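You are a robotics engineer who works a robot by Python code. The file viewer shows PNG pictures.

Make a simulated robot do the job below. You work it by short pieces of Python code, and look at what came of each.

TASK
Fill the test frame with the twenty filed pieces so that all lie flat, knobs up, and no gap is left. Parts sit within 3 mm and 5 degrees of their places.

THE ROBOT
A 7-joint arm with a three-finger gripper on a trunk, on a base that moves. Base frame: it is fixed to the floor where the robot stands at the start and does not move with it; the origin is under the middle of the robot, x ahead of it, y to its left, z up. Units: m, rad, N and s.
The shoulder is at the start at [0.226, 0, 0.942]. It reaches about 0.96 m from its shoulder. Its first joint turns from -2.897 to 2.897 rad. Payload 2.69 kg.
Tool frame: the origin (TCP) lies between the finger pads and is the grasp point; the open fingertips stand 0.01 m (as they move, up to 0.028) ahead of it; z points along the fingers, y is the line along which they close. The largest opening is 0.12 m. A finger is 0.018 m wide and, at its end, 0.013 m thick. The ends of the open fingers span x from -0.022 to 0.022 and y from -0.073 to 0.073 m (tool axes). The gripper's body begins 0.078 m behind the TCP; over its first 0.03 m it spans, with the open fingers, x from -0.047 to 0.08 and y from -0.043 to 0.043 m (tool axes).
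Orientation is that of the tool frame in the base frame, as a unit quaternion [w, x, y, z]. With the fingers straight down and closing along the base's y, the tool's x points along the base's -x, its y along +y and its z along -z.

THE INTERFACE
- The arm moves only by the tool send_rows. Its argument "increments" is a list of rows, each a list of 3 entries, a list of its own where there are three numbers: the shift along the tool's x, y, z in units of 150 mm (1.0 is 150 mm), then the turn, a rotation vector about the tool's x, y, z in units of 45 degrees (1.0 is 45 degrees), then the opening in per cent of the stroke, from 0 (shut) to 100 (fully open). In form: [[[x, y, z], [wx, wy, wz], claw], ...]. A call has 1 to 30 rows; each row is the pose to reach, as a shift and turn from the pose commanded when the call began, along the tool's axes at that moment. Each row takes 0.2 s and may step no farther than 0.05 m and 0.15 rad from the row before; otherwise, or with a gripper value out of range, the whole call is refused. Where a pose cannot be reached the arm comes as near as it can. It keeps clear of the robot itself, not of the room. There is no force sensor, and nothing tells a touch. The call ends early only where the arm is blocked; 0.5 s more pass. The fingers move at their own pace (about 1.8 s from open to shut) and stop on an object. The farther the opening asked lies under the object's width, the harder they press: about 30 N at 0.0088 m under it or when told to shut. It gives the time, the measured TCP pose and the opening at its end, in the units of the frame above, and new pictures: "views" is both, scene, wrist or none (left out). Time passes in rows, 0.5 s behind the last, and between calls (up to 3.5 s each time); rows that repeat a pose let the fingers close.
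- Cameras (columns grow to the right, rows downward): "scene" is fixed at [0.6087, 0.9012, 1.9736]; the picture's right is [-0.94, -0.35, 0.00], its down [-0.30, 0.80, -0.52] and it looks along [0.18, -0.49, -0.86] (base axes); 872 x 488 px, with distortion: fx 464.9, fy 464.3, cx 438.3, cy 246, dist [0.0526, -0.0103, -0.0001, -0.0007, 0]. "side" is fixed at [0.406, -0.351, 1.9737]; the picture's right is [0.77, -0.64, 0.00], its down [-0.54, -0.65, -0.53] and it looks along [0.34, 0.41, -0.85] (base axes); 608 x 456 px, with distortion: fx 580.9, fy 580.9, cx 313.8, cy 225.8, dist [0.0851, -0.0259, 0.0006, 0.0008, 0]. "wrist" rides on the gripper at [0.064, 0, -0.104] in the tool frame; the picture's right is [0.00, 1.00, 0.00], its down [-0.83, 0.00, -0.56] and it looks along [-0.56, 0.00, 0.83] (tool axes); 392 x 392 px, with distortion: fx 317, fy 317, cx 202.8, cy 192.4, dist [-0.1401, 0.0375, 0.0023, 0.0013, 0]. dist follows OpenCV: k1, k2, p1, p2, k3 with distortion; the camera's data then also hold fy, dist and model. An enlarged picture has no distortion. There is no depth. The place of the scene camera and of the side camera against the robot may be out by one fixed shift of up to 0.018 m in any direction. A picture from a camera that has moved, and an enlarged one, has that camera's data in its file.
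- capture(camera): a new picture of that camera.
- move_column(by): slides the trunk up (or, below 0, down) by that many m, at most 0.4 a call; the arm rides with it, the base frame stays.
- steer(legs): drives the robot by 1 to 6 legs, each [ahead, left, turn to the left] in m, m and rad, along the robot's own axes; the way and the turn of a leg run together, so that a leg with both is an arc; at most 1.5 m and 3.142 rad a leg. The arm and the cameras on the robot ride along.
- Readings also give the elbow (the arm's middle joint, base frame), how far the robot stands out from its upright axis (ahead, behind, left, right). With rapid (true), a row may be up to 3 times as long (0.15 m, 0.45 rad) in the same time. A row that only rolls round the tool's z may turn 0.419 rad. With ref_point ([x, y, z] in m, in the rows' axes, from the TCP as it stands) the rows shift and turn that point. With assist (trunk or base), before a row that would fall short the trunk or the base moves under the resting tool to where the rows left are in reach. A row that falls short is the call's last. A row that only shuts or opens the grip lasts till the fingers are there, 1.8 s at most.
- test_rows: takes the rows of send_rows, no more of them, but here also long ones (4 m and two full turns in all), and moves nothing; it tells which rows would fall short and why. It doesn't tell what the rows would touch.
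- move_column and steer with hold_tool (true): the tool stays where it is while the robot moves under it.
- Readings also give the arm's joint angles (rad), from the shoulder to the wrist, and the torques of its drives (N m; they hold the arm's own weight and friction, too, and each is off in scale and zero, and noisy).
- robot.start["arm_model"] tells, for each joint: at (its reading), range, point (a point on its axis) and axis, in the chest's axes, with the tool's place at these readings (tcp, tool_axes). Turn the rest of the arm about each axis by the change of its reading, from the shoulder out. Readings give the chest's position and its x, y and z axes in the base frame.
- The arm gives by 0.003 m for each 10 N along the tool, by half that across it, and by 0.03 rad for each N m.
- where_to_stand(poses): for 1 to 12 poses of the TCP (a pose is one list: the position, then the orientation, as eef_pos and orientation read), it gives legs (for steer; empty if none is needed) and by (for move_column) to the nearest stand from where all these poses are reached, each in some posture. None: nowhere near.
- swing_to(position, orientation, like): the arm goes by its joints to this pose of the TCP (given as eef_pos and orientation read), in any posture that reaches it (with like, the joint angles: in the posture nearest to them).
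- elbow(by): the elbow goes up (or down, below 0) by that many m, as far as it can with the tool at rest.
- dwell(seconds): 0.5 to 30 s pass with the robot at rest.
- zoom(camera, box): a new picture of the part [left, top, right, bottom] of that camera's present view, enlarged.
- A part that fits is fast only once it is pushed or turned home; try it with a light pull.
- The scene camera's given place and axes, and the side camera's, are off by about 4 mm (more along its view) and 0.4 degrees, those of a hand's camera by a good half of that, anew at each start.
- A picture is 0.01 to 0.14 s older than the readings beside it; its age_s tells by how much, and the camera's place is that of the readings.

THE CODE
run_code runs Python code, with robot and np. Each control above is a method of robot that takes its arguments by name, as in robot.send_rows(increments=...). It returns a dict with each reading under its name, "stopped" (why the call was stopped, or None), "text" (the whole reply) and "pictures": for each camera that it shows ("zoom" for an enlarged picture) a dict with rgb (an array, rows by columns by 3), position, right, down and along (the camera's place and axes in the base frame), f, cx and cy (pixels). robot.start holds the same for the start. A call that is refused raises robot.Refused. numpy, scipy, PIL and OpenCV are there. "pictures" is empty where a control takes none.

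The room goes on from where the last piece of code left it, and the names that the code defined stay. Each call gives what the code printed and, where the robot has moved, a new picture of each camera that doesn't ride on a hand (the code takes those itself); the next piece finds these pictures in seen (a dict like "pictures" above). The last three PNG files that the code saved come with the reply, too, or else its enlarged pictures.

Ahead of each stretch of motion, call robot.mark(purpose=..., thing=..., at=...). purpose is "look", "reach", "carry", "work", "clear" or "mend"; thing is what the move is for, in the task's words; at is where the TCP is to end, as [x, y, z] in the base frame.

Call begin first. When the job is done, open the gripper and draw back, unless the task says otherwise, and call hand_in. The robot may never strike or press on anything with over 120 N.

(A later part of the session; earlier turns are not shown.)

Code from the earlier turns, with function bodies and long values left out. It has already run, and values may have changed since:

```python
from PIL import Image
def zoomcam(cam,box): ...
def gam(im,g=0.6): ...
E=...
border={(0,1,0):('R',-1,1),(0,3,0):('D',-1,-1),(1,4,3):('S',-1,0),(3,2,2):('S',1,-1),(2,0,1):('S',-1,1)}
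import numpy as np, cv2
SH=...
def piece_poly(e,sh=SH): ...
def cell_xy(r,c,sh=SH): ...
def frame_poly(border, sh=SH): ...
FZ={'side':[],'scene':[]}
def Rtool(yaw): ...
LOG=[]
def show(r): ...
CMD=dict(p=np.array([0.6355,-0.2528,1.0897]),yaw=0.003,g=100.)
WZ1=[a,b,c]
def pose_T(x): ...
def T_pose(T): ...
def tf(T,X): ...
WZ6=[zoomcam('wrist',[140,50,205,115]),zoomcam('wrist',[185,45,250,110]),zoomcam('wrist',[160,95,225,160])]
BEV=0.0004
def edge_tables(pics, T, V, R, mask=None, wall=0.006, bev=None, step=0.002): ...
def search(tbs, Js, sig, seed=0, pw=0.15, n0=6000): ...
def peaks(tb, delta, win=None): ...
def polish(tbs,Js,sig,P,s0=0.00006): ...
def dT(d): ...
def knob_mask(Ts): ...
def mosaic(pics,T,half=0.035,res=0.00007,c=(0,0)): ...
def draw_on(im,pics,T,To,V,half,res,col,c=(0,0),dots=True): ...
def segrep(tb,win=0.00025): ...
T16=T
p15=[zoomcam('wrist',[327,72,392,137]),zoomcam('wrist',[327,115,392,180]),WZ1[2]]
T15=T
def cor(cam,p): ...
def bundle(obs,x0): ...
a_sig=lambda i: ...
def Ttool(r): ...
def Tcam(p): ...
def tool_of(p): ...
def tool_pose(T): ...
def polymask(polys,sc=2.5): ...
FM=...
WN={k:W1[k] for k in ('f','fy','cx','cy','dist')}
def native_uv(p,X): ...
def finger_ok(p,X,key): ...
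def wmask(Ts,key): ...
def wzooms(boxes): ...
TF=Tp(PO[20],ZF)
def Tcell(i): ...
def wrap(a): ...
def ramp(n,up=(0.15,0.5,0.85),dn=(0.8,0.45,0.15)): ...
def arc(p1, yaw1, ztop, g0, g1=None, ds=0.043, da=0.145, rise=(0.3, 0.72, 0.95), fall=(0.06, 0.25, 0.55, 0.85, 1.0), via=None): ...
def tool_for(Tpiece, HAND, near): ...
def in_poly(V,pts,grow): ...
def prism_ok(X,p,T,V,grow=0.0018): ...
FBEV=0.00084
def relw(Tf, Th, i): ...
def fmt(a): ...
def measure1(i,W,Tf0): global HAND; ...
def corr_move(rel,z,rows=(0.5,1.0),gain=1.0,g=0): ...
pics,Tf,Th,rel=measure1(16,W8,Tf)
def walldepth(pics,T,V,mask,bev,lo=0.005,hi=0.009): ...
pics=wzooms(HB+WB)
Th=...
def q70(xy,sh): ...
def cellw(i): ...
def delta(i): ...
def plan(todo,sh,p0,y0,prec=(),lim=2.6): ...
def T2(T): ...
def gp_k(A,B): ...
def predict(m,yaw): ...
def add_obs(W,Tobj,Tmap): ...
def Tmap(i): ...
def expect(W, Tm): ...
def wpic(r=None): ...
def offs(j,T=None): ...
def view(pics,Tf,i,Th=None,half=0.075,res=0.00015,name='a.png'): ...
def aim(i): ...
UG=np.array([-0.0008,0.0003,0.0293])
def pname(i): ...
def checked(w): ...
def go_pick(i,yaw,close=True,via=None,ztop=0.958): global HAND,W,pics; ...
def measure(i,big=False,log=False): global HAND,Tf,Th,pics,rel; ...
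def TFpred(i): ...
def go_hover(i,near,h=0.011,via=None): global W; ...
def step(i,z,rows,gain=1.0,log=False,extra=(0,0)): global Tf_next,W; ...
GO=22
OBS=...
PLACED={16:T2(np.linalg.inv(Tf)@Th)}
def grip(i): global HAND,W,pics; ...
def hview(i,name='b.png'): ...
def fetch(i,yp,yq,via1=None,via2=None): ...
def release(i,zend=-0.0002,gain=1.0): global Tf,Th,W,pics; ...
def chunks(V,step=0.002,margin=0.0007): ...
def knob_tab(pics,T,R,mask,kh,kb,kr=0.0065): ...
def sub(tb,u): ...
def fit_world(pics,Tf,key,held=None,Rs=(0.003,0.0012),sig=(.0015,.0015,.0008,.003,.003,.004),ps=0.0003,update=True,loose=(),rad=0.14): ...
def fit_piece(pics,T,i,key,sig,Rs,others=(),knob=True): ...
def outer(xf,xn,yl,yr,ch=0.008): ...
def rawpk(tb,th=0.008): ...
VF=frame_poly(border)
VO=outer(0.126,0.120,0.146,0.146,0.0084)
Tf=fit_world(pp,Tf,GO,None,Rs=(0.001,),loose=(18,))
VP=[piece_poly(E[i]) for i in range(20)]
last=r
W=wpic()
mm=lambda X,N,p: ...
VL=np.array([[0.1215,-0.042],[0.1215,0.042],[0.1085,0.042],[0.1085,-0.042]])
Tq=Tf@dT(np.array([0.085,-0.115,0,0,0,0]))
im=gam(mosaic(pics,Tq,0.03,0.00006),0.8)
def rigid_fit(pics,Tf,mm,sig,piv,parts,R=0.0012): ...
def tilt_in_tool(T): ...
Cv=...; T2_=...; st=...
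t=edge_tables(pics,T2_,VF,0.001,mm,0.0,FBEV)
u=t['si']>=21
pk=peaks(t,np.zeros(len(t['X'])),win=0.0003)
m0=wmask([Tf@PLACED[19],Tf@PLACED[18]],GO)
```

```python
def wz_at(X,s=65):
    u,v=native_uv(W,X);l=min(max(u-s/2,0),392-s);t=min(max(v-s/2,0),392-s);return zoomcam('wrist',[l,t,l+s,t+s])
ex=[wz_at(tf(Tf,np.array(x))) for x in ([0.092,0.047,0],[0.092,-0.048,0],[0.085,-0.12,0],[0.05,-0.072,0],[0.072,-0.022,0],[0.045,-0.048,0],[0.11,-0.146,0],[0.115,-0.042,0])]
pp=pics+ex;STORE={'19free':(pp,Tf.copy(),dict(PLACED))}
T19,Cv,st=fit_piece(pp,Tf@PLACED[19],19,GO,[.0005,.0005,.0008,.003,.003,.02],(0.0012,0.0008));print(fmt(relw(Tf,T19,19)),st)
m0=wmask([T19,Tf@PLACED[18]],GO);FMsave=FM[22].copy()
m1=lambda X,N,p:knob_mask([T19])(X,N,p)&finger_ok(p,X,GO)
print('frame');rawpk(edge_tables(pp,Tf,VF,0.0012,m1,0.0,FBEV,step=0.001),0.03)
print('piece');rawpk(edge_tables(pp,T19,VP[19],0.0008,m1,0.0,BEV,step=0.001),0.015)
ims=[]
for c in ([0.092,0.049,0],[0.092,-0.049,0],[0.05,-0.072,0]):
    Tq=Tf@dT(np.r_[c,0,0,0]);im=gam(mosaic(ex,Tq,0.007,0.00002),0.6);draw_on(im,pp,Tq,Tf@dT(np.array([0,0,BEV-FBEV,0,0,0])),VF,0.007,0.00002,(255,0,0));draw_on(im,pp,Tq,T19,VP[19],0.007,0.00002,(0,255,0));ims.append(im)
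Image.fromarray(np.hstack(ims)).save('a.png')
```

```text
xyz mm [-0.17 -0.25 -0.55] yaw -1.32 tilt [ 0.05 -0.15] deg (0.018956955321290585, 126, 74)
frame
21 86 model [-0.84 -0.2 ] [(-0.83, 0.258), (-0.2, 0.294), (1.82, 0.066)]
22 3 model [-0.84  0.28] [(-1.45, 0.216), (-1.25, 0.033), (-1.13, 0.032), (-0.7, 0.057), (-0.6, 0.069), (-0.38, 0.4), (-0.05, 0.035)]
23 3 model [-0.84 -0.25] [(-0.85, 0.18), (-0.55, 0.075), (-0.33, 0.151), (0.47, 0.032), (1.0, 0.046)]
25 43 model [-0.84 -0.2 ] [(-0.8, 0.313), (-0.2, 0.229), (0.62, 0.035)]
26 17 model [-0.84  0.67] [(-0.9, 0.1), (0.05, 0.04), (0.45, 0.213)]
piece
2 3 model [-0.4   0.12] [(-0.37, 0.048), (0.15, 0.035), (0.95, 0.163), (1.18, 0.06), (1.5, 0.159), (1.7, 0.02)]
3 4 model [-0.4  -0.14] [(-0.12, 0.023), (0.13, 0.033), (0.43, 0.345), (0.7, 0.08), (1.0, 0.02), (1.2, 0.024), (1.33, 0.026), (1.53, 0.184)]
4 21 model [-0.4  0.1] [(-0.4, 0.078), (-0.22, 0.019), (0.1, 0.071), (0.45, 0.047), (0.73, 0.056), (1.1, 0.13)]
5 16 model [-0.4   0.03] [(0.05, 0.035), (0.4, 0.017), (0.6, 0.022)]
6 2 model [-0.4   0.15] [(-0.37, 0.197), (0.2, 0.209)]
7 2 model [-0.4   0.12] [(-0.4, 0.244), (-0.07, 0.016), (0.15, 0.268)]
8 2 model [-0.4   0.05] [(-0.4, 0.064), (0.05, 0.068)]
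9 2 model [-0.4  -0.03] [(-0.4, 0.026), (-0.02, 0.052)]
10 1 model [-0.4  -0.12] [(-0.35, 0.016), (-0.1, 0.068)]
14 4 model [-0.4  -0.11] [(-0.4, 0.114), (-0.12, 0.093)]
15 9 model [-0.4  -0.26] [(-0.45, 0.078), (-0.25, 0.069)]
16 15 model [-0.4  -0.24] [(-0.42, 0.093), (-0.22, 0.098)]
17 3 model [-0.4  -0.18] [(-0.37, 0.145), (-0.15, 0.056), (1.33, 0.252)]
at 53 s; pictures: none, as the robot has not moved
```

View /workdir/runs/start0/a.png

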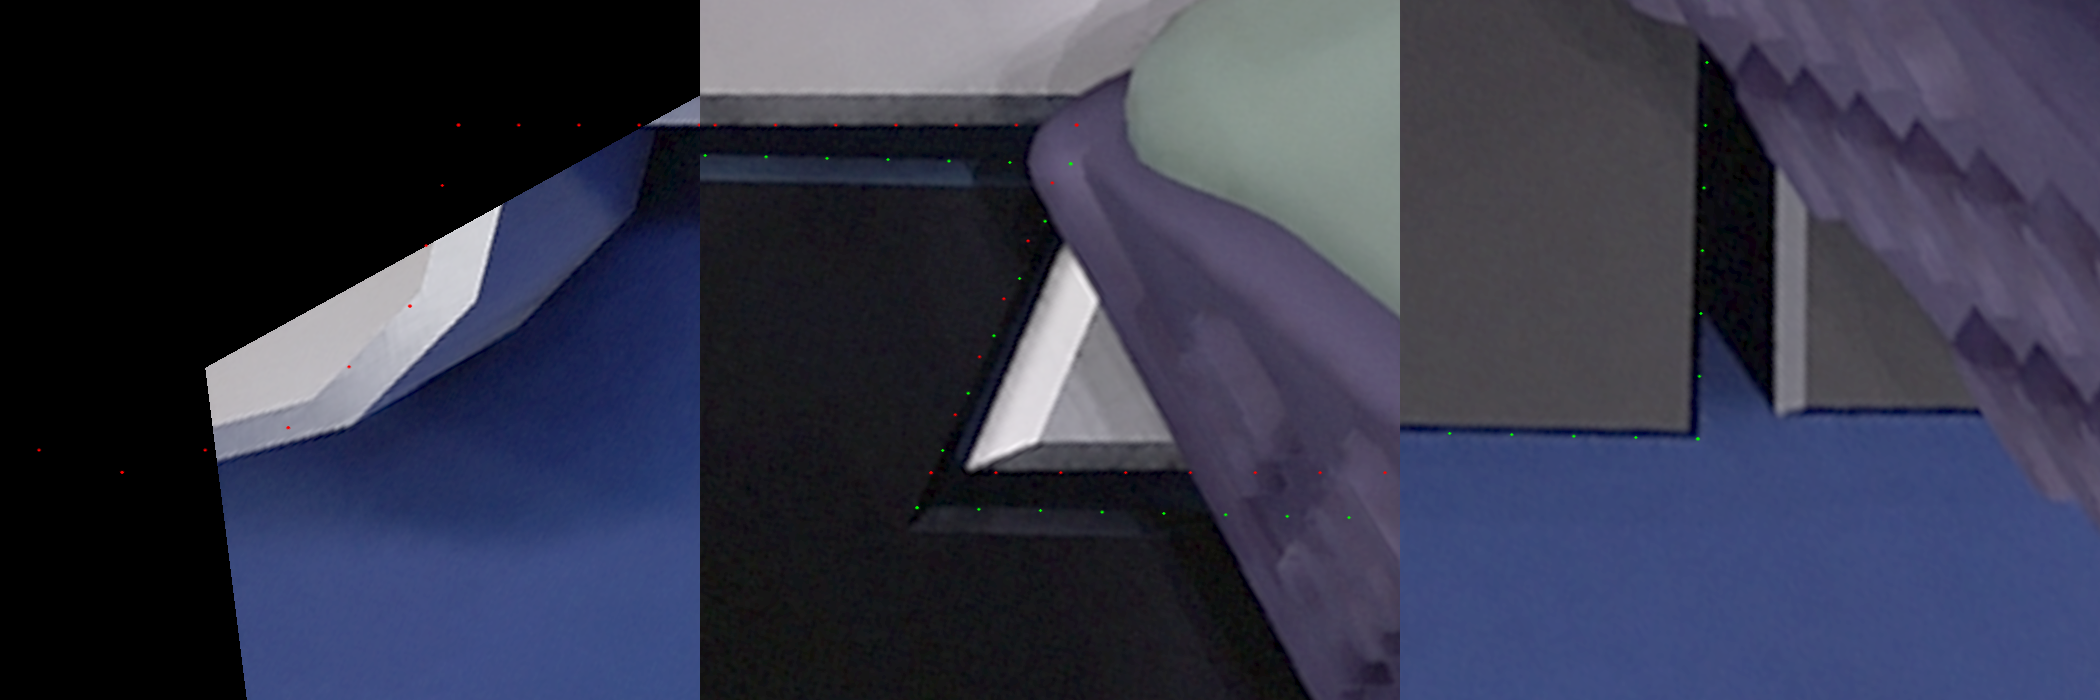

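```python
for n,p in enumerate(pp):
    print('tile',n,p['f'],p['cx'],p['cy'],p['position'],p['age_s'])
    t=edge_tables([p],Tf,VF,0.0012,m1,0.0,FBEV,step=0.002)
    if len(t['X']): rawpk(t,0.06)
    t=edge_tables([p],Tf,VO,0.0012,m1,0.0,FBEV,step=0.002)
    if len(t['X']): print(' outer');rawpk(t,0.06)
```

```text
tile 0 1303.0 366.6 575.0 [1.2155 0.1545 1.0281] 0.034
21 12 model [-0.84 -0.2 ] [(-0.8, 0.288), (-0.2, 0.262)]
tile 1 1306.9 37.1 575.6 [1.2155 0.1545 1.0281] 0.034
21 7 model [-0.84 -0.2 ] [(-0.8, 0.34), (-0.23, 0.129)]
22 1 model [-0.84  0.28] [(-1.43, 0.201), (-0.33, 0.477)]
23 1 model [-0.84 -0.25] [(-0.8, 0.171), (-0.35, 0.176)]
tile 2 1352.0 382.3 315.8 [1.2155 0.1545 1.0281] 0.034
tile 3 1357.5 33.7 315.9 [1.2155 0.1545 1.0281] 0.034
tile 4 783.0 561.5 534.6 [1.2155 0.1545 1.0281] 0.034
21 20 model [-0.84 -0.2 ] [(-0.83, 0.236), (-0.2, 0.348), (1.82, 0.106)]
tile 5 839.9 217.4 544.8 [1.2155 0.1545 1.0281] 0.034
21 22 model [-0.84 -0.2 ] [(-0.83, 0.268), (-0.2, 0.216)]
22 1 model [-0.84  0.28] [(-1.4, 0.234), (-0.3, 0.527)]
23 1 model [-0.84 -0.25] [(-0.75, 0.217), (-0.38, 0.21)]
 outer
0 11 model [-0.84  0.01] [(-0.83, 0.142), (0.02, 0.34), (0.27, 0.099)]
tile 6 798.5 -136.1 538.0 [1.2155 0.1545 1.0281] 0.034
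 outer
0 36 model [-0.84  0.01] [(-0.83, 0.195), (0.02, 0.275), (0.3, 0.071)]
tile 7 833.6 571.4 197.0 [1.2155 0.1545 1.0281] 0.034
tile 8 853.3 -146.5 196.8 [1.2155 0.1545 1.0281] 0.034
25 21 model [-0.84 -0.2 ] [(-0.83, 0.329), (-0.2, 0.24)]
26 9 model [-0.84  0.67] [(-0.83, 0.105), (0.55, 0.279)]
 outer
6 16 model [-0.84 -0.84] [(-0.9, 0.074)]
tile 9 1541.6 209.7 85.0 [1.2155 0.1545 1.0281] 0.034
tile 10 1520.4 1090.4 1037.0 [1.2155 0.1545 1.0281] 0.034
21 6 model [-0.84 -0.2 ] [(-0.83, 0.276), (-0.2, 0.4), (1.8, 0.077)]
tile 11 1840.1 55.5 668.4 [1.2155 0.1545 1.0281] 0.034
21 7 model [-0.84 -0.2 ] [(-0.8, 0.325), (-0.23, 0.122)]
22 1 model [-0.84  0.28] [(-1.45, 0.177), (-0.35, 0.411)]
23 1 model [-0.84 -0.25] [(-0.83, 0.138), (-0.6, 0.095), (-0.33, 0.166)]
tile 12 1762.1 -587.3 202.6 [1.2155 0.1545 1.0281] 0.034
25 8 model [-0.84 -0.2 ] [(-0.8, 0.244), (-0.2, 0.3)]
26 9 model [-0.84  0.67] [(-0.9, 0.1), (0.45, 0.211)]
 outer
6 2 model [-0.84 -0.84] [(-0.83, 0.065)]
tile 13 1900.6 65.1 123.1 [1.2155 0.1545 1.0281] 0.034
tile 14 1835.0 493.8 597.4 [1.2155 0.1545 1.0281] 0.034
tile 15 1897.8 348.5 195.7 [1.2155 0.1545 1.0281] 0.034
tile 16 1712.2 -684.7 288.4 [1.2155 0.1545 1.0281] 0.034
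25 8 model [-0.84 -0.2 ] [(-0.8, 0.24), (-0.2, 0.289)]
26 9 model [-0.84  0.67] [(-0.9, 0.098), (0.45, 0.207)]
 outer
6 4 model [-0.84 -0.84] [(-0.75, 0.076)]
tile 17 1727.8 -35.8 954.0 [1.2155 0.1545 1.0281] 0.034
 outer
0 4 model [-0.84  0.01] [(-0.83, 0.141), (0.07, 0.305), (0.2, 0.16)]
at 53 s; pictures: none, as the robot has not moved
```

```python
def rebuild():
    global VP,VF,VO
    VP=[piece_poly(E[i]) for i in range(20)];VF=frame_poly(border);VO=outer_of(SH)
def outer_of(sh): return outer(sh['xf'],sh['xn'],sh['yo'],sh['yo'],0.0084)
SH.update(c=0.0002,cf=0.0002,sw=0.00495,rr=0.00695,dn=0.0045,de=0.0075,vw=0.00745,vh=0.0074,xf=0.1261,xn=0.1201,yo=0.1461,kh=0.018,kr=0.0065);rebuild()
VIEWS=[dict(pics=WZ1[:2]+WZ6,T=T16.copy(),piece=16,key=25),dict(pics=p15,T=T15.copy(),piece=15,key=25)]
Tq=Tf@dT(np.array([0,-0.0005,-0.001,0,0,0]))
m1=lambda X,N,p:knob_mask([T19])(X,N,p)&finger_ok(p,X,GO)
Tq,Cv,st,v=rigid_fit(pp,Tq,m1,[.001,.001,.001,.004,.004,.004],np.r_[cell_xy(0,3),0],[(VF,FBEV),(VO,FBEV)],R=0.0015)
T19,Cv,st2=fit_piece(pp,T19,19,GO,[.0005,.0005,.0008,.003,.003,.02],(0.0012,0.0008));print(fmt(relw(Tq,T19,19)),st,st2)
print('frame');rawpk(edge_tables(pp,Tq,VF,0.0012,m1,0.0,FBEV,step=0.001),0.06);rawpk(edge_tables(pp,Tq,VO,0.0012,m1,0.0,FBEV),0.06)
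print('label');rawpk(edge_tables(pp,Tq,VL,0.0012,m1,0.0,0.0),0.06)
print('piece');rawpk(edge_tables(pp,T19,VP[19],0.0005,m1,0.0,BEV,step=0.001),0.02)
for v in VIEWS:
    v['T'],Cv,st=fit_piece(v['pics'],v['T'],v['piece'],v['key'],[.0005,.0005,.001,.003,.003,.01],(0.001,0.0008));print(v['piece'],T_pose(v['T']).round(5),st)
    t=edge_tables(v['pics'],v['T'],VP[v['piece']],0.0003,wmask([v['T']],v['key']),0.0,BEV,step=0.001);segrep(t,0.00016)
```

```text
xyz mm [-0.25  0.56 -0.07] yaw -1.30 tilt [ 0.01 -0.04] deg (0.016773087803575743, 255, 137) (0.016481427743070497, 126, 73)
frame
18 1 model [-0.84 -0.13] [(-0.78, 0.237), (-0.1, 0.4)]
19 1 model [-0.84  0.12] [(-0.78, 0.103), (0.15, 0.508)]
21 86 model [-0.84 -0.2 ] [(-0.83, 0.259), (-0.2, 0.292), (1.82, 0.067)]
22 2 model [-0.84  0.29] [(-0.8, 0.211), (-0.0, 0.084), (0.27, 0.405)]
23 2 model [-0.84 -0.25] [(-0.8, 0.236), (-0.28, 0.145)]
25 43 model [-0.84 -0.2 ] [(-0.83, 0.312), (-0.2, 0.229)]
26 18 model [-0.84  0.68] [(-0.85, 0.102), (0.52, 0.221)]
0 47 model [-0.84  0.01] [(-0.85, 0.182), (0.02, 0.287), (0.27, 0.07)]
6 15 model [-0.84 -0.84] [(-0.85, 0.071)]
label
0 14 model [0. 0.] [(0.02, 0.192)]
2 29 model [0. 0.] [(0.02, 0.254)]
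3 6 model [0. 0.] [(0.1, 0.193)]
piece
2 3 model [-0.4   0.12] [(-0.4, 0.048), (0.13, 0.034), (0.93, 0.16), (1.45, 0.131)]
3 3 model [-0.4  -0.14] [(-0.4, 0.022), (-0.15, 0.036), (0.15, 0.352), (0.4, 0.073), (0.93, 0.033), (1.03, 0.033), (1.25, 0.157)]
4 21 model [-0.4  0.1] [(-0.4, 0.077), (0.1, 0.071), (0.45, 0.048), (0.73, 0.057), (1.1, 0.135)]
5 16 model [-0.4   0.03] [(0.03, 0.036), (0.55, 0.021)]
6 2 model [-0.4   0.15] [(-0.35, 0.196), (0.23, 0.208)]
7 2 model [-0.4   0.12] [(-0.37, 0.242), (0.18, 0.267)]
8 2 model [-0.4   0.05] [(-0.37, 0.064), (0.1, 0.067)]
9 2 model [-0.4  -0.03] [(-0.37, 0.025), (0.0, 0.052)]
10 1 model [-0.4  -0.12] [(-0.1, 0.068)]
14 4 model [-0.4  -0.11] [(-0.37, 0.115), (-0.1, 0.093)]
15 9 model [-0.4  -0.26] [(-0.42, 0.078), (-0.22, 0.07)]
16 15 model [-0.4  -0.24] [(-0.45, 0.092), (-0.27, 0.097)]
17 3 model [-0.4  -0.18] [(-0.37, 0.145), (-0.17, 0.057), (1.33, 0.249)]
16 [ 0.96036 -0.19224  0.88818  0.73769 -0.00312  0.00385] (0.020411642591770706, 189, 117)
   0 33 -0.37 [(-0.008, 0.0), (-0.002, 0.6)]
   1 13 0.12 [(-0.001, 1.0), (-0.027, 1.0)]
   2 2 -0.21 [(0.068, 0.0), (0.041, 0.6)]
   3 2 -0.1 [(0.065, 1.0), (0.036, 1.0)]
   4 2 0.03 [(0.049, 1.0), (0.011, 1.0)]
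   5 2 0.14 [(0.039, 1.0), (0.017, 1.0)]
   6 2 0.2 [(0.043, 0.54), (0.037, 1.0)]
   7 2 0.2 [(0.033, 1.0), (0.048, 1.0)]
   8 10 0.12 [(-0.013, 1.0), (-0.026, 0.95)]
   9 12 0.12 [(-0.003, 0.93), (0.021, 1.0)]
   10 6 0.19 [(0.045, 1.0), (0.03, 1.0)]
   11 8 0.09 [(-0.002, 0.42), (-0.012, 1.0)]
   12 6 -0.23 [(0.073, 0.0), (0.047, 0.6)]
   13 24 0.12 [(0.005, 0.89), (0.004, 1.0)]
   14 46 -0.36 [(-0.027, 0.0), (-0.011, 0.6)]
15 [ 9.7397e-01 -6.8600e-02  8.8818e-01 -7.2954e-01 -2.7000e-04  2.4800e-03] (0.025331509970408502, 114, 74)
   0 9 -0.02 [(0.028, 0.0), (-0.024, 0.6)]
   1 2 -0.65 [(-0.083, 0.0), (0.058, 0.6)]
   2 2 -0.48 [(-0.033, 0.0), (0.038, 0.6)]
   3 2 -0.17 [(-0.011, 0.0), (-0.047, 0.6)]
   4 2 0.2 [(-0.016, 1.0), (0.024, 1.0)]
   5 2 0.52 [(-0.017, 1.0), (0.006, 1.0)]
   6 2 0.71 [(0.011, 1.0), (-0.016, 1.0)]
   7 21 -0.02 [(0.055, 0.0), (-0.003, 0.6)]
   8 11 -0.86 [(0.028, 0.0), (-0.029, 0.6)]
   9 6 -0.05 [(-0.065, 0.0), (-0.124, 0.6)]
   10 4 -0.82 [(0.091, 0.0), (0.02, 0.6)]
   13 2 -0.23 [(-0.088, 0.0), (-0.09, 0.6)]
   14 46 0.61 [(-0.019, 0.89), (0.021, 1.0)]
at 53 s; pictures: none, as the robot has not moved
```

```python
SH.update(sw=0.005,rr=0.007,vw=0.0075,vh=0.0075);rebuild()
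PLACED[19]=T2(np.linalg.inv(Tq)@T19)
def setoff(j,dx,dy,da):
    a=T_pose(Tcell(j));a[:2]+=np.array([dx,dy])*1e-3;a[3]+=np.radians(da);PLACED[j]=pose_T(a)
setoff(16,-0.36,0.36,0);setoff(15,0.35,-0.3,0);setoff(18,0.0,0.0,-0.2)
Tf=fit_world(pp,Tq,GO,None,Rs=(0.001,),loose=(19,))
for tag,c,r in LOG:
    Tm=Ttool(r);a=tool_pose(Tm)
    print(tag.ljust(8),r['time_s'],((np.array(r['eef_pos'])-c['p'])*1e3).round(1),round(np.degrees(wrap(a[3]-c['yaw'])),2),np.degrees(a[4:]).round(2),r['chest position'][2],r['joint torques'])
```

```text
world [1.50e-02 3.21e+02 1.77e+02] sd mm [0.02 0.08 0.08] frame pts 77 19:k32e26[-0.23, 0.54, -1.3]
         7.1 [ 0.4 -3.   0.8] -0.11 [ 0.11 -0.  ] 1.0305 [-0.17, 11.94, -9.49, -1.9, 0.01, 0.02, -0.05]
         8.3 [ 0.5 -0.9  1.5] -0.11 [ 0.11 -0.  ] 1.0305 [-0.74, 11.61, -10.25, -1.58, 0.08, 0.01, -0.13]
         9.7 [ 0.5 -0.8  1.5] -0.11 [ 0.11 -0.  ] 1.0305 [0.12, 11.25, -10.19, -1.98, 0.04, 0.08, -0.04]
         14.8 [-0.5  0.5 -0.7] 0.2 [-0.13  0.3 ] 1.0305 [-0.91, 12.62, -10.67, -2.8, 0.11, 0.0, -0.06]
         15.5 [-0.3  0.  -1.6] 0.13 [-0.02  0.26] 1.0305 [0.02, 12.64, -10.51, -2.88, 0.12, -0.04, -0.1]
         16.9 [-0.4  1.3 -1.2] 0.28 [-0.21  0.08] 1.0305 [-1.45, 12.09, -9.82, -2.91, 0.38, 0.48, -0.04]
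         17.5 [-1.3  1.5 -0.7] 0.3 [-0.17  0.19] 1.0306 [-0.94, 12.0, -9.58, -2.42, 0.12, 0.09, -0.15]
         18.0 [-1.7  1.8 -0.2] 0.05 [0. 0.] 1.0306 [-0.63, 12.37, -9.29, -2.06, 0.03, 0.1, -0.15]
         18.8 [-0.1  1.3 -0.7] 0.05 [0. 0.] 1.0305 [-0.45, 12.78, -10.19, -2.51, 0.06, 0.03, -0.07]
reach15  22.2 [-0.9 -0.3 -1.5] 0.05 [ 0.11 -0.02] 1.031 [0.15, 9.7, -8.43, -2.26, 0.17, -0.12, -0.09]
close15  23.1 [ 0.2  1.5 -2.1] 0.05 [ 0.11 -0.02] 1.0309 [-0.42, 10.65, -9.61, -2.84, 0.09, 0.01, -0.06]
hover15  28.2 [-1.8  1.  -2.2] 0.03 [0.04 0.36] 1.0311 [-0.51, 17.4, -9.45, -0.62, 0.09, 0.03, -0.1]
step15   29.5 [-0.5  1.6 -1. ] 0.17 [0.04 0.36] 1.0311 [-0.02, 17.08, -8.81, -1.36, 0.08, 0.0, -0.01]
step15   30.2 [-0.6  1.  -2. ] 0.2 [0.04 0.36] 1.0311 [-0.5, 17.02, -8.95, -0.84, 0.07, -0.1, -0.09]
open15   30.7 [-0.6  0.9 -1.9] 0.2 [0.07 0.25] 1.0311 [0.0, 17.01, -8.51, -0.95, 0.1, 0.15, -0.06]
reach18  34.1 [0.1 0.8 0.2] 0.24 [-0.08  0.33] 1.0326 [-0.15, 13.16, -10.32, -2.31, 0.06, 0.05, -0.06]
close18  35.1 [ 1.3  0.1 -0.2] 0.24 [-0.19  0.31] 1.0326 [-0.73, 12.92, -10.29, -1.78, 0.08, 0.02, -0.09]
hover18  41.5 [-0.4  0.6 -1.6] 0.32 [-0.14  0.07] 1.0331 [0.07, 15.89, -9.72, -3.55, -0.04, 0.0, 0.04]
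hover18  42.0 [-0.3  1.6  0.1] 0.32 [0.11 0.04] 1.033 [-0.98, 15.75, -9.6, -2.59, 0.07, 0.0, -0.13]
step18   43.7 [-1.5  1.1 -1.6] 0.15 [-0.07 -0.15] 1.0331 [0.27, 14.15, -8.22, -2.99, 0.11, 0.02, 0.0]
open18   44.6 [-0.2  1.9  0.1] 0.15 [-0.07 -0.15] 1.0331 [0.22, 14.75, -9.0, -2.22, -0.01, -0.2, -0.08]
reach19  46.9 [ 0.5  0.8 -0.4] 0.28 [ 0.25 -0.04] 1.0331 [-0.66, 15.96, -8.88, -2.65, 0.17, -0.01, -0.07]
close19  47.9 [ 0.4  1.1 -0.5] 0.28 [-0.18 -0.18] 1.0331 [0.32, 15.54, -9.26, -3.01, 0.02, 0.1, -0.01]
hover19  50.7 [ 0.2  0.3 -2.8] 0.26 [-0.17  0.19] 1.0331 [-0.62, 16.15, -9.86, -2.83, 0.11, -0.03, -0.01]
step19   52.4 [-0.2  0.4 -2.3] -0.05 [-0.25  0.05] 1.0331 [-2.12, 15.35, -8.98, -3.08, 0.39, 0.31, -0.03]
open19   53.1 [-1.1  2.2 -1.9] -0.05 [-0.25  0.05] 1.0331 [-0.02, 15.49, -8.95, -3.28, 0.06, 0.1, -0.12]
at 53 s; pictures: none, as the robot has not moved
```

```python
src=open('lib4.py').read()
a=src.index('def fit_piece(');b=src.index('def offs(');src=src[:a]+src[b:]
a=src.index('def release(');src=src[:a]
src=src.replace("h=0.011","h=0.012").replace("UG=np.array([-0.0003,0.0002,0.0293])","UG=np.array([-0.0017,0.0005,0.0293])")
open('lib4.py','w').write(src);exec(src)
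# the model's scale changed by 0.4 percent: older sightings lay 0.55 mm too near the camera
for n,(o,e) in enumerate(OBS):
    if not (abs(o[0]-1.089)<0.1 and abs(o[1]-0.166)<0.12): e[:3]+=Rtool(o[2])@np.array([-0.00027,0,0.00056])
UG[:]=[-0.0019,0.0005,0.0297]
fetch(13,209,156)
```

```text
{'time_s': 56.7, 'eef_pos': [0.8487, -0.0761, 0.9168], 'orientation': [0.001, 0.968, 0.253, -0.001], 'grip_width': 0.0269, 'joint angles': [-0.843, 1.871, 1.299, 2.351, 1.168, 1.543, -2.053], 'elbow': [0.8086, 0.2847, 1.1481], 'robot x, y, heading': [0.3311, 0.0525, 0.001], 'chest position': [0.4545, 0.0519, 1.0324], 'stands out': [0.602, 0.306, 0.306, 0.306], 'stopped': None}
  map error [-4.35  0.89 -0.5 ] -0.27 expected [-3.69  0.26 -0.08] -0.32
  knob off middle [-0.27 -0.87  0.41] (0.018952803326512082, 143, 83)
  grip 0.0111 in hand [-2.25  0.55 30.09] turned xyz mm [ 0.8  -0.45  0.03] yaw -0.66 tilt [-0.02  0.13] deg (0.015930933085506433, 104, 61) [0.05 0.05 0.11 2.14 3.05 1.86]
{'time_s': 60.9, 'eef_pos': [1.0161, 0.1186, 0.9364], 'orientation': [0.001, 0.979, -0.205, 0.001], 'grip_width': 0.0111, 'joint angles': [-1.101, 1.77, 1.351, 1.859, 1.314, 1.719, -0.384], 'elbow': [0.7475, 0.3512, 1.108], 'robot x, y, heading': [0.3311, 0.0525, 0.001], 'chest position': [0.4547, 0.0522, 1.0313], 'stands out': [0.772, 0.306, 0.367, 0.306], 'stopped': None}
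  hand change xyz mm [0.1  0.01 0.08] yaw -0.13 tilt [-0.08 -0.13] deg (0.022849985443995236, 102, 61)
  world [2.30e-02 2.03e+02 1.29e+02] sd mm [0.12 0.1  0.23] frame pts 84 16:e18[-0.08, 0.65, -0.2]
  map error [-2.58  2.56  0.52] -0.37 expected [-2.65  2.39 -0.25] -0.31
  rel xyz mm [ 0.05 -0.27 11.32] yaw -0.07 tilt [-0.05  0.17] deg aim [0. 0.] torques [0.01, 11.91, -10.71, -2.0, 0.07, 0.04, -0.03]
at 61 s; pictures: scene, side, b.png, a.png
```

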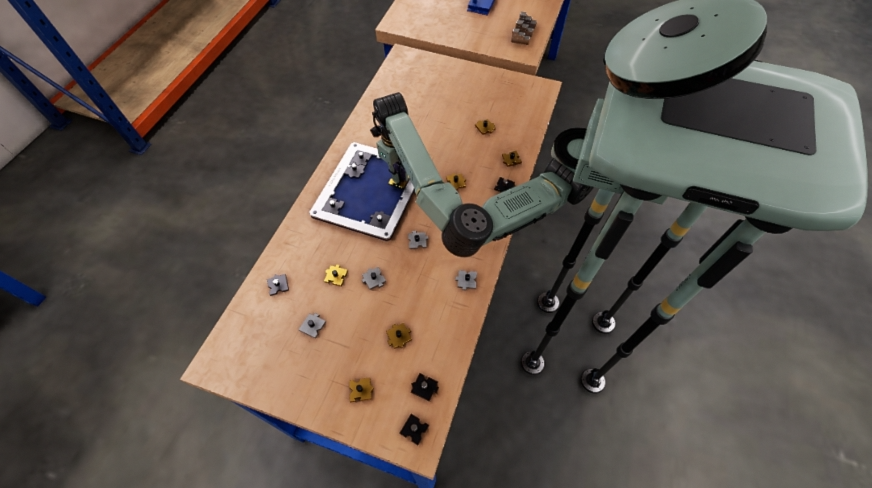

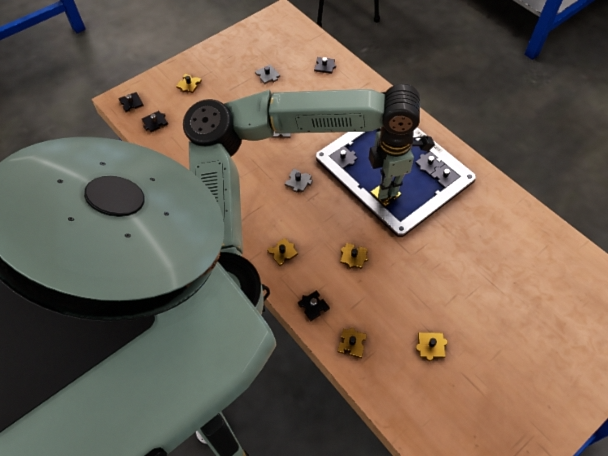

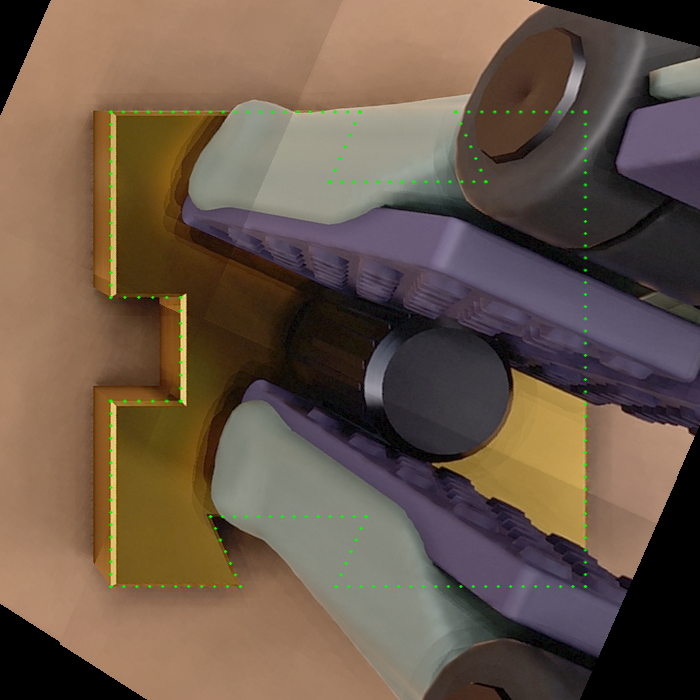

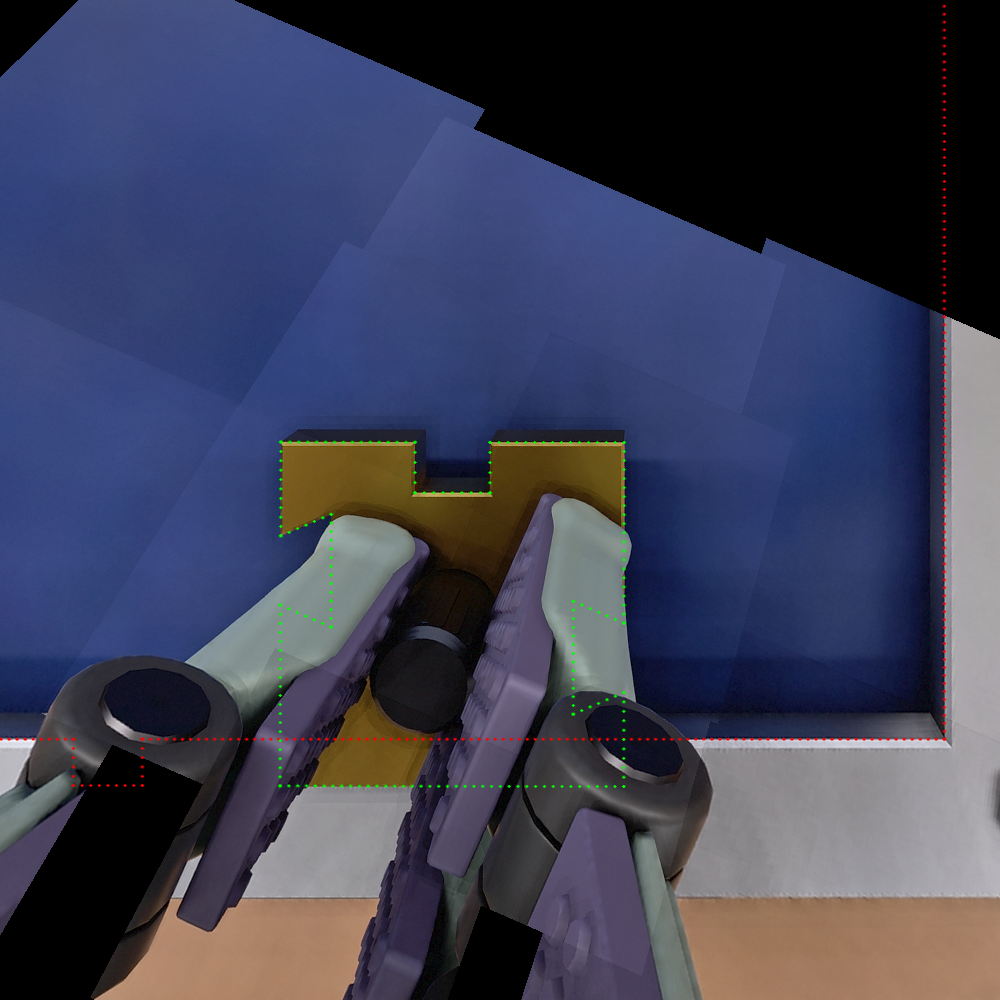

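```python
setoff(16,-0.36,0.36,0)
src=open('lib5.py').read().replace("if info[j][1]<0.0002 and info[j][2]>=16:","if info[j][1]<0.0002 and info[j][2]>=16 and np.linalg.norm((Tf@PL[j])[:2,3]-ref[:2])<0.08:")
open('lib5.py','w').write(src);exec(src)
step(13,0.0015,(0.15,0.45,0.8,1.0),gain=0.7,log=True);view(pics,Tf,13,Th)
```

```text
hand change xyz mm [0.01 0.02 0.01] yaw 0.00 tilt [ 0.05 -0.06] deg (0.019979857086358174, 102, 61)
  world [1.90e-02 2.06e+02 1.24e+02] sd mm [0.12 0.1  0.21] frame pts 83 16:e16[-0.14, 0.53, -0.3]
  map error [-2.39  1.57  0.49] -0.28 expected [-2.63  2.45  0.1 ] -0.31
  rel xyz mm [-0.26  0.88  1.54] yaw -0.09 tilt [-0.06  0.06] deg aim [0. 0.] torques [-0.9, 11.55, -10.88, -1.81, 0.03, 0.03, -0.11]
  asked [-0.04  0.19 -9.82] got [-0.31  1.15 -9.78]
at 62 s; pictures: scene, side, a.png
```

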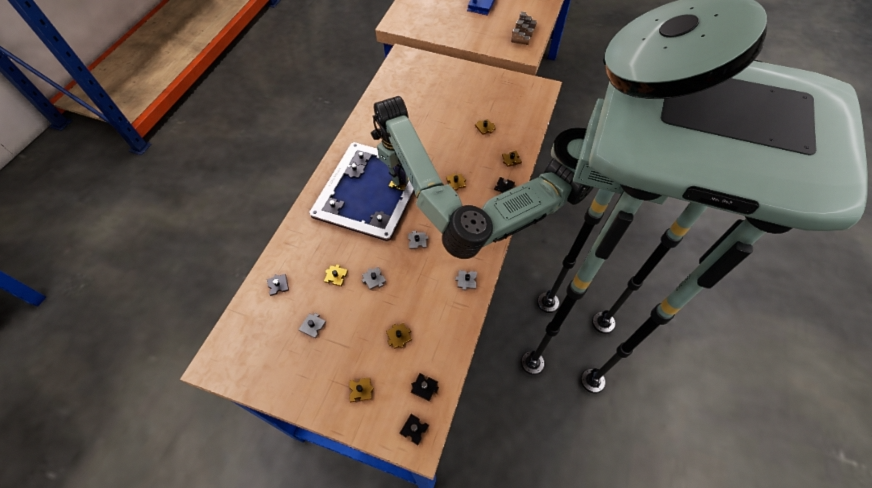

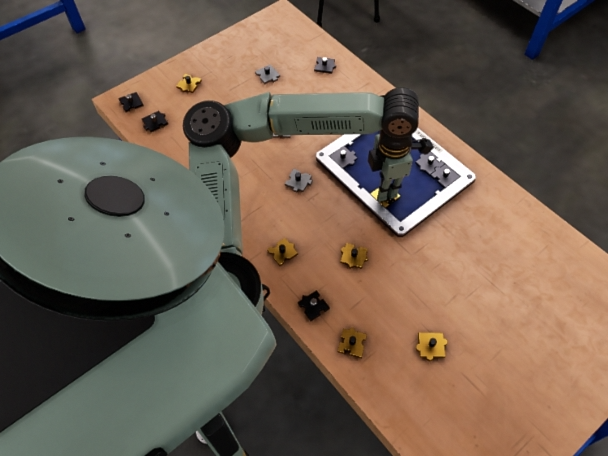

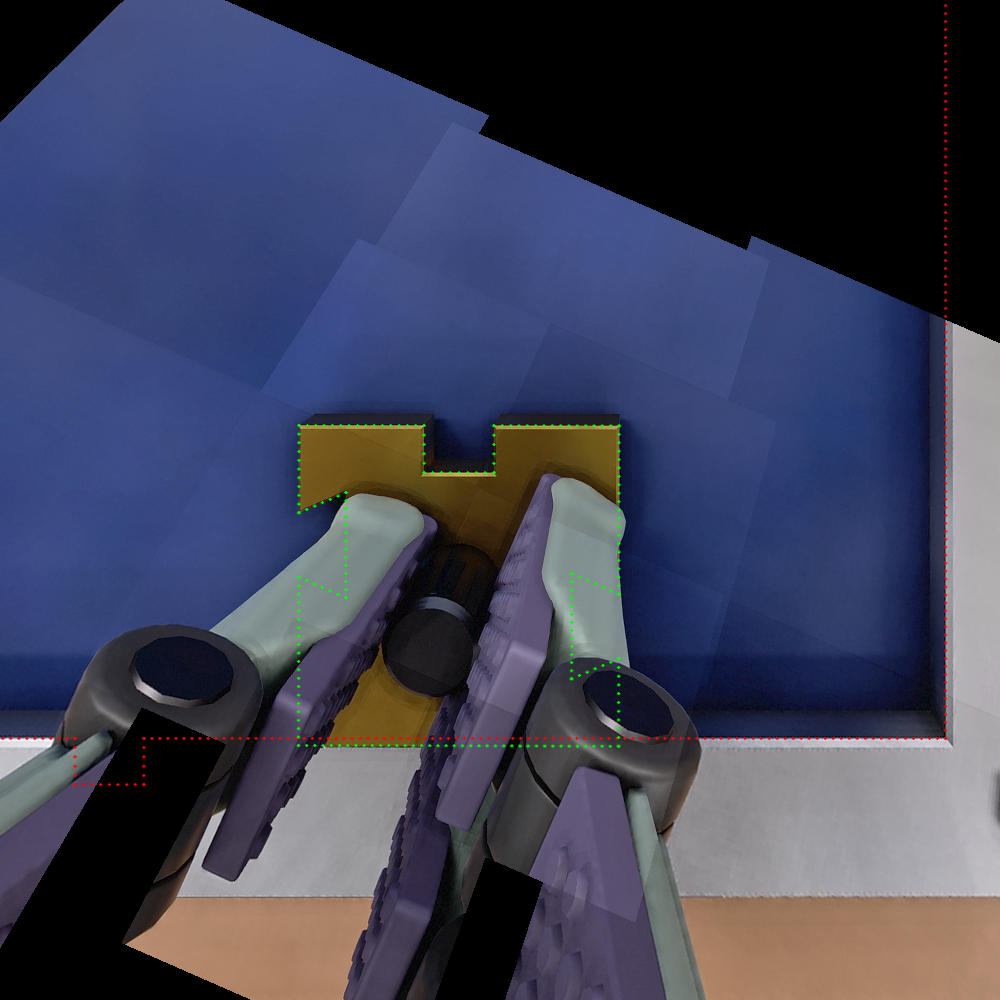

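```python
step(13,0.0007,(0.3,1.0),gain=1.2)
if np.abs(rel[:2]).max()<0.0004:
    release(13);view(pics,Tf,13)
else: view(pics,Tf,13,Th)
```

```text
hand change xyz mm [ 0.01 -0.    0.01] yaw 0.01 tilt [-0.02 -0.02] deg (0.018824419315618065, 102, 61)
  world [1.80e-02 2.05e+02 1.22e+02] sd mm [0.12 0.1  0.21] frame pts 80 16:e16[-0.14, 0.57, -0.2]
  rel xyz mm [ 0.33 -0.32  0.4 ] yaw -0.05 tilt [-0.14  0.01] deg aim [0. 0.] torques [-0.51, 11.39, -10.56, -1.94, 0.08, -0.02, -0.02]
  asked [ 0.32 -1.06 -0.84] got [ 0.59 -1.2  -1.14]
  world [2.50e-02 3.27e+02 1.90e+02] sd mm [0.07 0.05 0.1 ] frame pts 79 13:k32e38[0.32, -0.17, -0.2] 16:e16[-0.16, 0.61, -0.2]
  free xyz mm [ 0.33 -0.16  0.06] yaw -0.19 tilt [0.08 0.1 ] deg (0.02013782001339639, 138, 82)
at 64 s; pictures: scene, side, a.png
```

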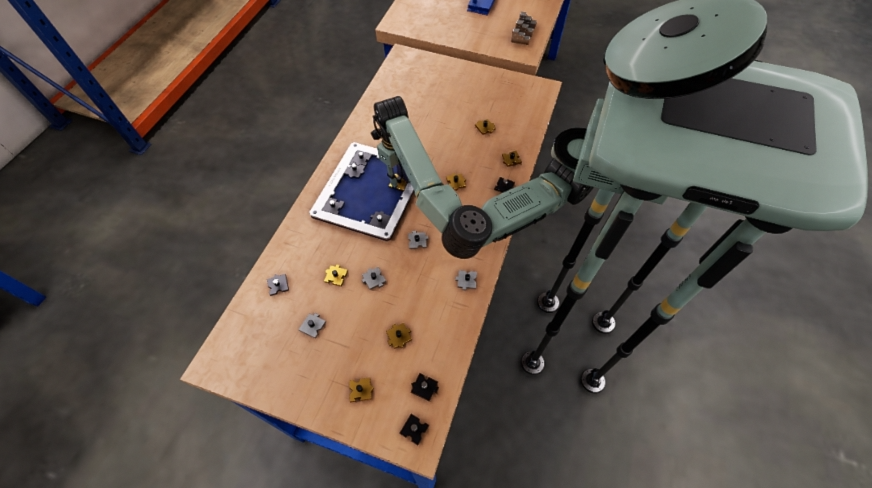

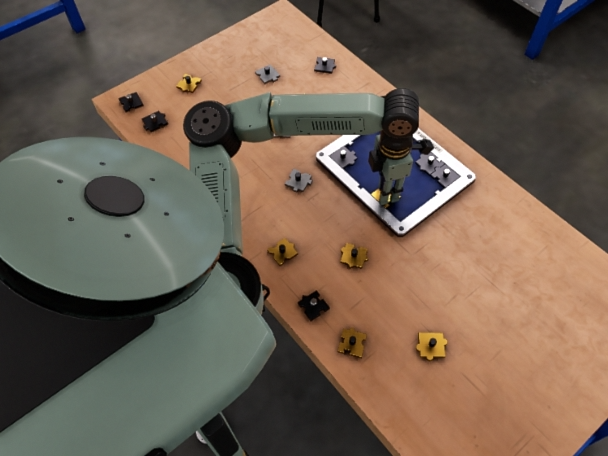

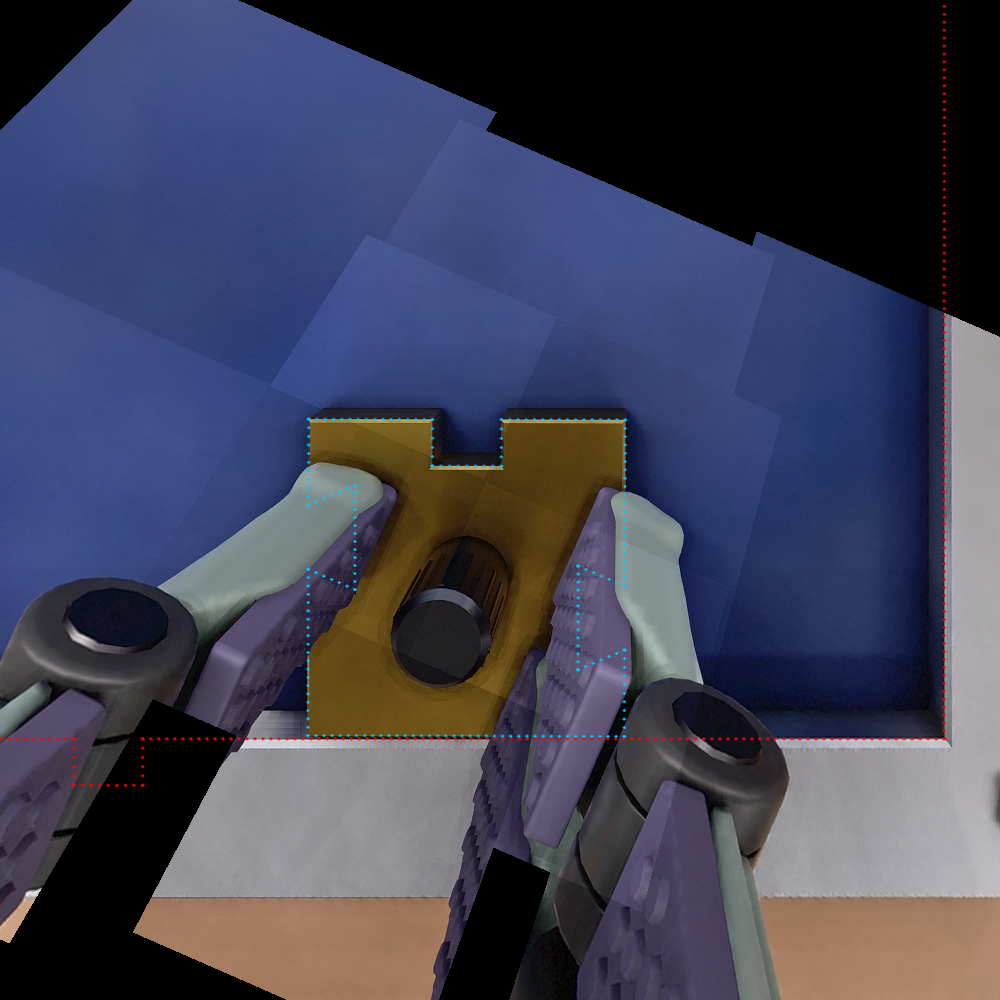

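```python
def insert(i,gain=0.85,tol=0.00055):
    n=(0.1,0.4,0.8,1.0) if max(np.abs(rel[:2]-aim(i)).max()/0.0008,abs(rel[3])/0.02)>1 else (0.2,0.5,0.85,1.0)
    step(i,0.0014,n,gain=gain,log=False)
    if rel[2]>0.003:
        print('NOT DOWN');view(pics,Tf,i,Th);return False
    if np.abs(rel[:2]-aim(i)).max()>tol or abs(rel[3])>0.012:
        step(i,0.0006,(0.3,1.0),gain=1.0)
        if np.abs(rel[:2]-aim(i)).max()>0.0007 or abs(rel[3])>0.02 or rel[2]>0.002:
            print('STILL OFF');view(pics,Tf,i,Th);return False
    release(i,gain=0.8);view(pics,Tf,i);return True
fetch(17,157,198)
```

```text
{'time_s': 67.3, 'eef_pos': [0.847, -0.1888, 0.9179], 'orientation': [0.001, 0.98, -0.198, 0.0], 'grip_width': 0.0264, 'joint angles': [-0.464, 1.904, 1.389, 2.178, 1.196, 1.524, -1.33], 'elbow': [0.8738, 0.1736, 1.1559], 'robot x, y, heading': [0.3311, 0.0525, 0.001], 'chest position': [0.4545, 0.051, 1.0323], 'stands out': [0.612, 0.306, 0.306, 0.306], 'stopped': None}
  map error [-4.16  1.69 -1.29] 0.01 expected [-4.19  2.7  -0.76] -0.31
  knob off middle [0.42 0.92 0.53] (0.020942895044372238, 114, 66)
  grip 0.0118 in hand [-1.56  0.4  30.07] turned xyz mm [-0.38  0.94  0.15] yaw 0.29 tilt [-0.01 -0.  ] deg (0.01233022472541328, 113, 63) [0.05 0.02 0.12 2.68 2.61 1.17]
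{'time_s': 73.0, 'eef_pos': [1.1111, 0.2639, 0.9397], 'orientation': [0.002, 0.989, 0.15, 0.001], 'grip_width': 0.0118, 'joint angles': [-1.038, 1.768, 1.443, 1.319, 1.405, 1.74, -0.607], 'elbow': [0.7622, 0.3379, 1.1064], 'robot x, y, heading': [0.3311, 0.0525, 0.001], 'chest position': [0.4545, 0.0505, 1.0327], 'stands out': [0.869, 0.306, 0.352, 0.306], 'stopped': None}
  hand change xyz mm [0.05 0.01 0.05] yaw 0.25 tilt [ 0.01 -0.06] deg (0.013390014884623805, 110, 63)
  world [1.60e-02 2.59e+02 1.78e+02] sd mm [0.03 0.03 0.12] frame pts 37 15:k32e44[0.41, -0.27, 0.0] 16:e12[-0.43, 0.62, 0.1]
  map error [-2.51  0.62 -0.62] -0.06 expected [-2.35  0.19  0.2 ] -0.31
  rel xyz mm [ 0.33 -0.42 12.87] yaw -0.00 tilt [-0.16 -0.18] deg aim [ 0.12 -0.08] torques [0.48, 15.95, -10.28, -1.78, 0.07, 0.07, -0.14]
at 73 s; pictures: scene, side, b.png, a.png
```

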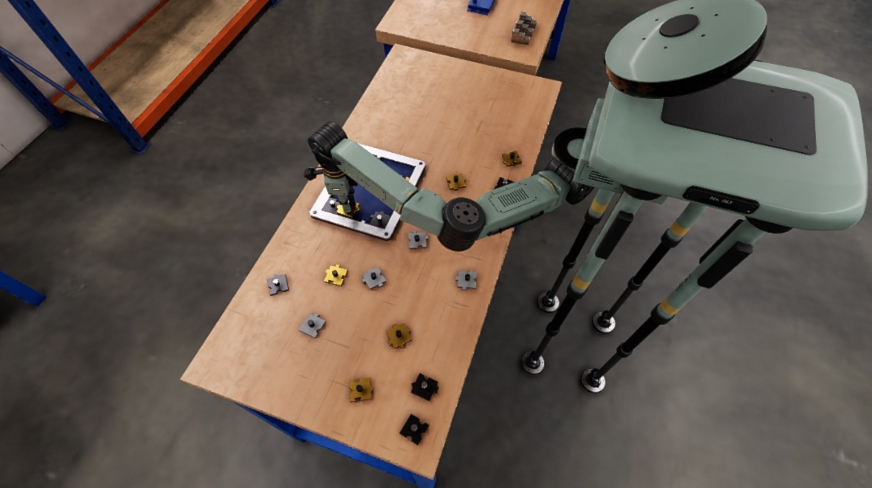

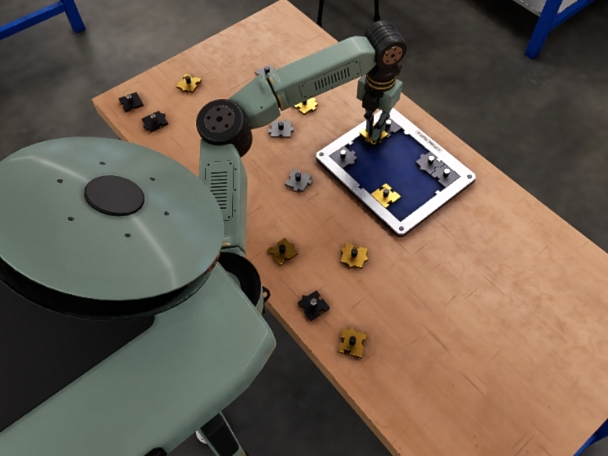

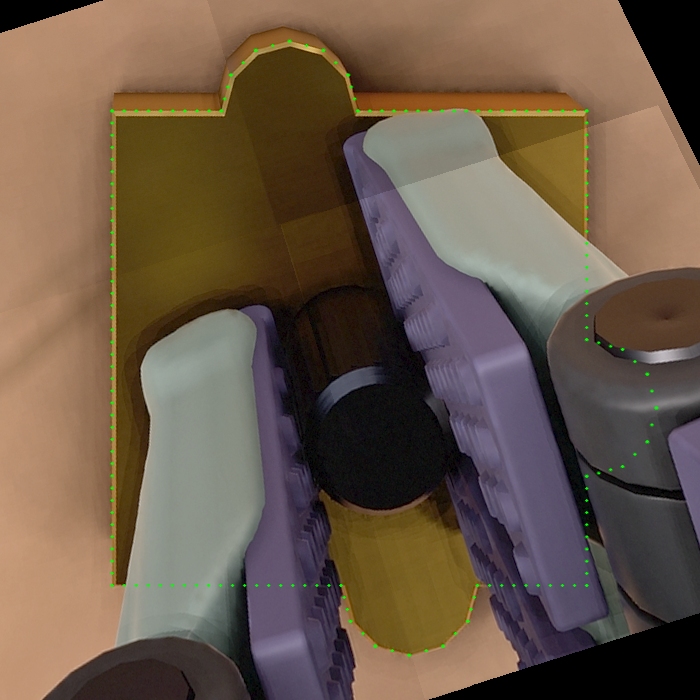

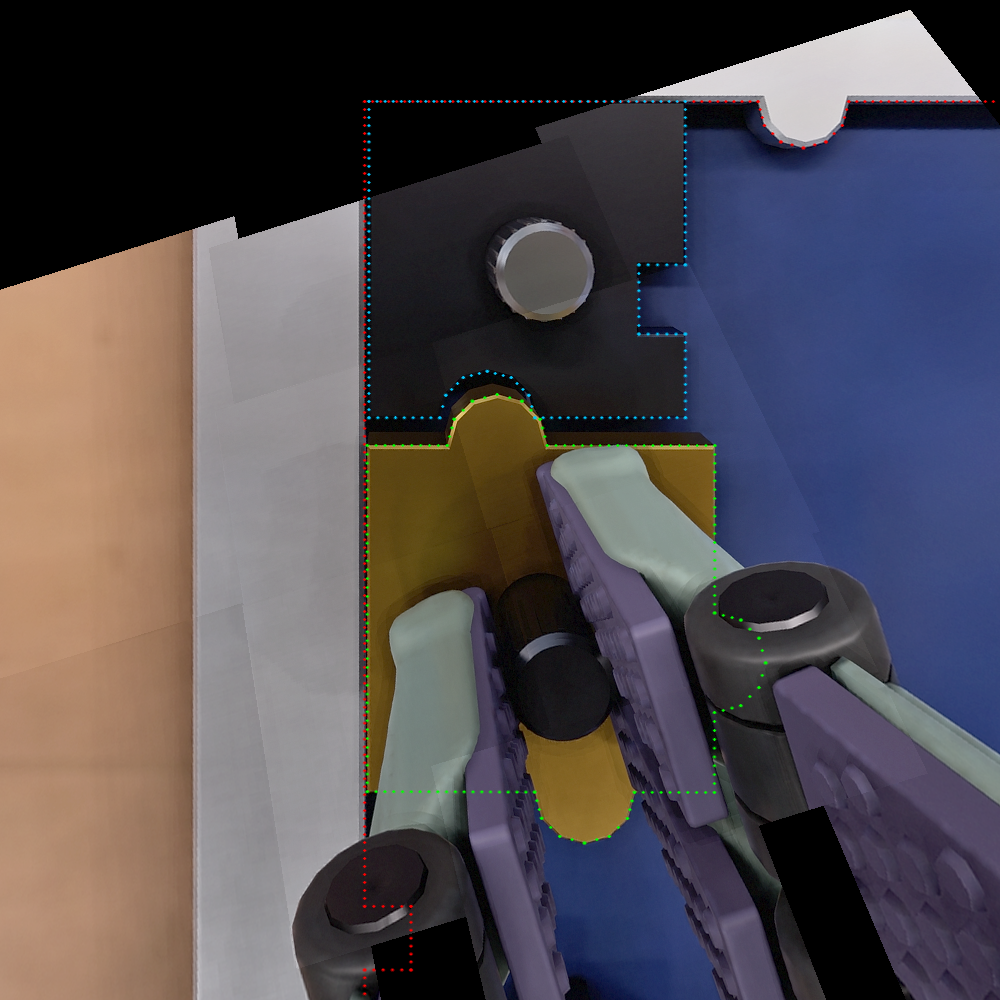

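```python
insert(17,gain=0.0)
```

```text
hand change xyz mm [-0.04 -0.02  0.04] yaw 0.13 tilt [ 0.16 -0.18] deg (0.018212288771966345, 107, 63)
  world [1.80e-02 2.37e+02 1.50e+02] sd mm [0.04 0.03 0.12] frame pts 35 15:k32e28[0.41, -0.31, -0.0] 16:e6[-0.39, 0.4, 0.1]
  rel xyz mm [ 0.58 -0.68  0.79] yaw 0.12 tilt [-0.   -0.36] deg aim [ 0.12 -0.09] torques [-0.45, 15.18, -10.43, -1.26, 0.12, -0.03, -0.1]
  asked [  0.     0.   -11.47] got [  0.25  -0.26 -12.08]
  hand change xyz mm [ 0.01 -0.01 -0.  ] yaw -0.01 tilt [ 0.04 -0.08] deg (0.015161725715244781, 104, 63)
  world [1.60e-02 2.37e+02 1.50e+02] sd mm [0.04 0.03 0.12] frame pts 34 15:k32e28[0.34, -0.18, -0.2] 16:e7[-0.4, 0.4, 0.0]
  rel xyz mm [0.42 0.25 0.84] yaw 0.12 tilt [ 0.03 -0.44] deg aim [ 0.1  -0.05] torques [-0.49, 15.38, -10.82, -1.81, 0.04, 0.05, 0.04]
  asked [-0.46  0.58 -0.19] got [-0.16  0.93  0.04]
  world [1.80e-02 3.50e+02 2.18e+02] sd mm [0.04 0.02 0.09] frame pts 43 15:k32e28a13[0.32, -0.18, -0.2] 16:e7[-0.35, 0.4, 0.1] 17:k32e13a13[-0.22, 0.0, 0.7]
  free xyz mm [-0.16  0.04 -0.  ] yaw 0.13 tilt [ 0.1 -0.2] deg (0.017662168505425284, 119, 68)
at 76 s; pictures: scene, side, a.png
```

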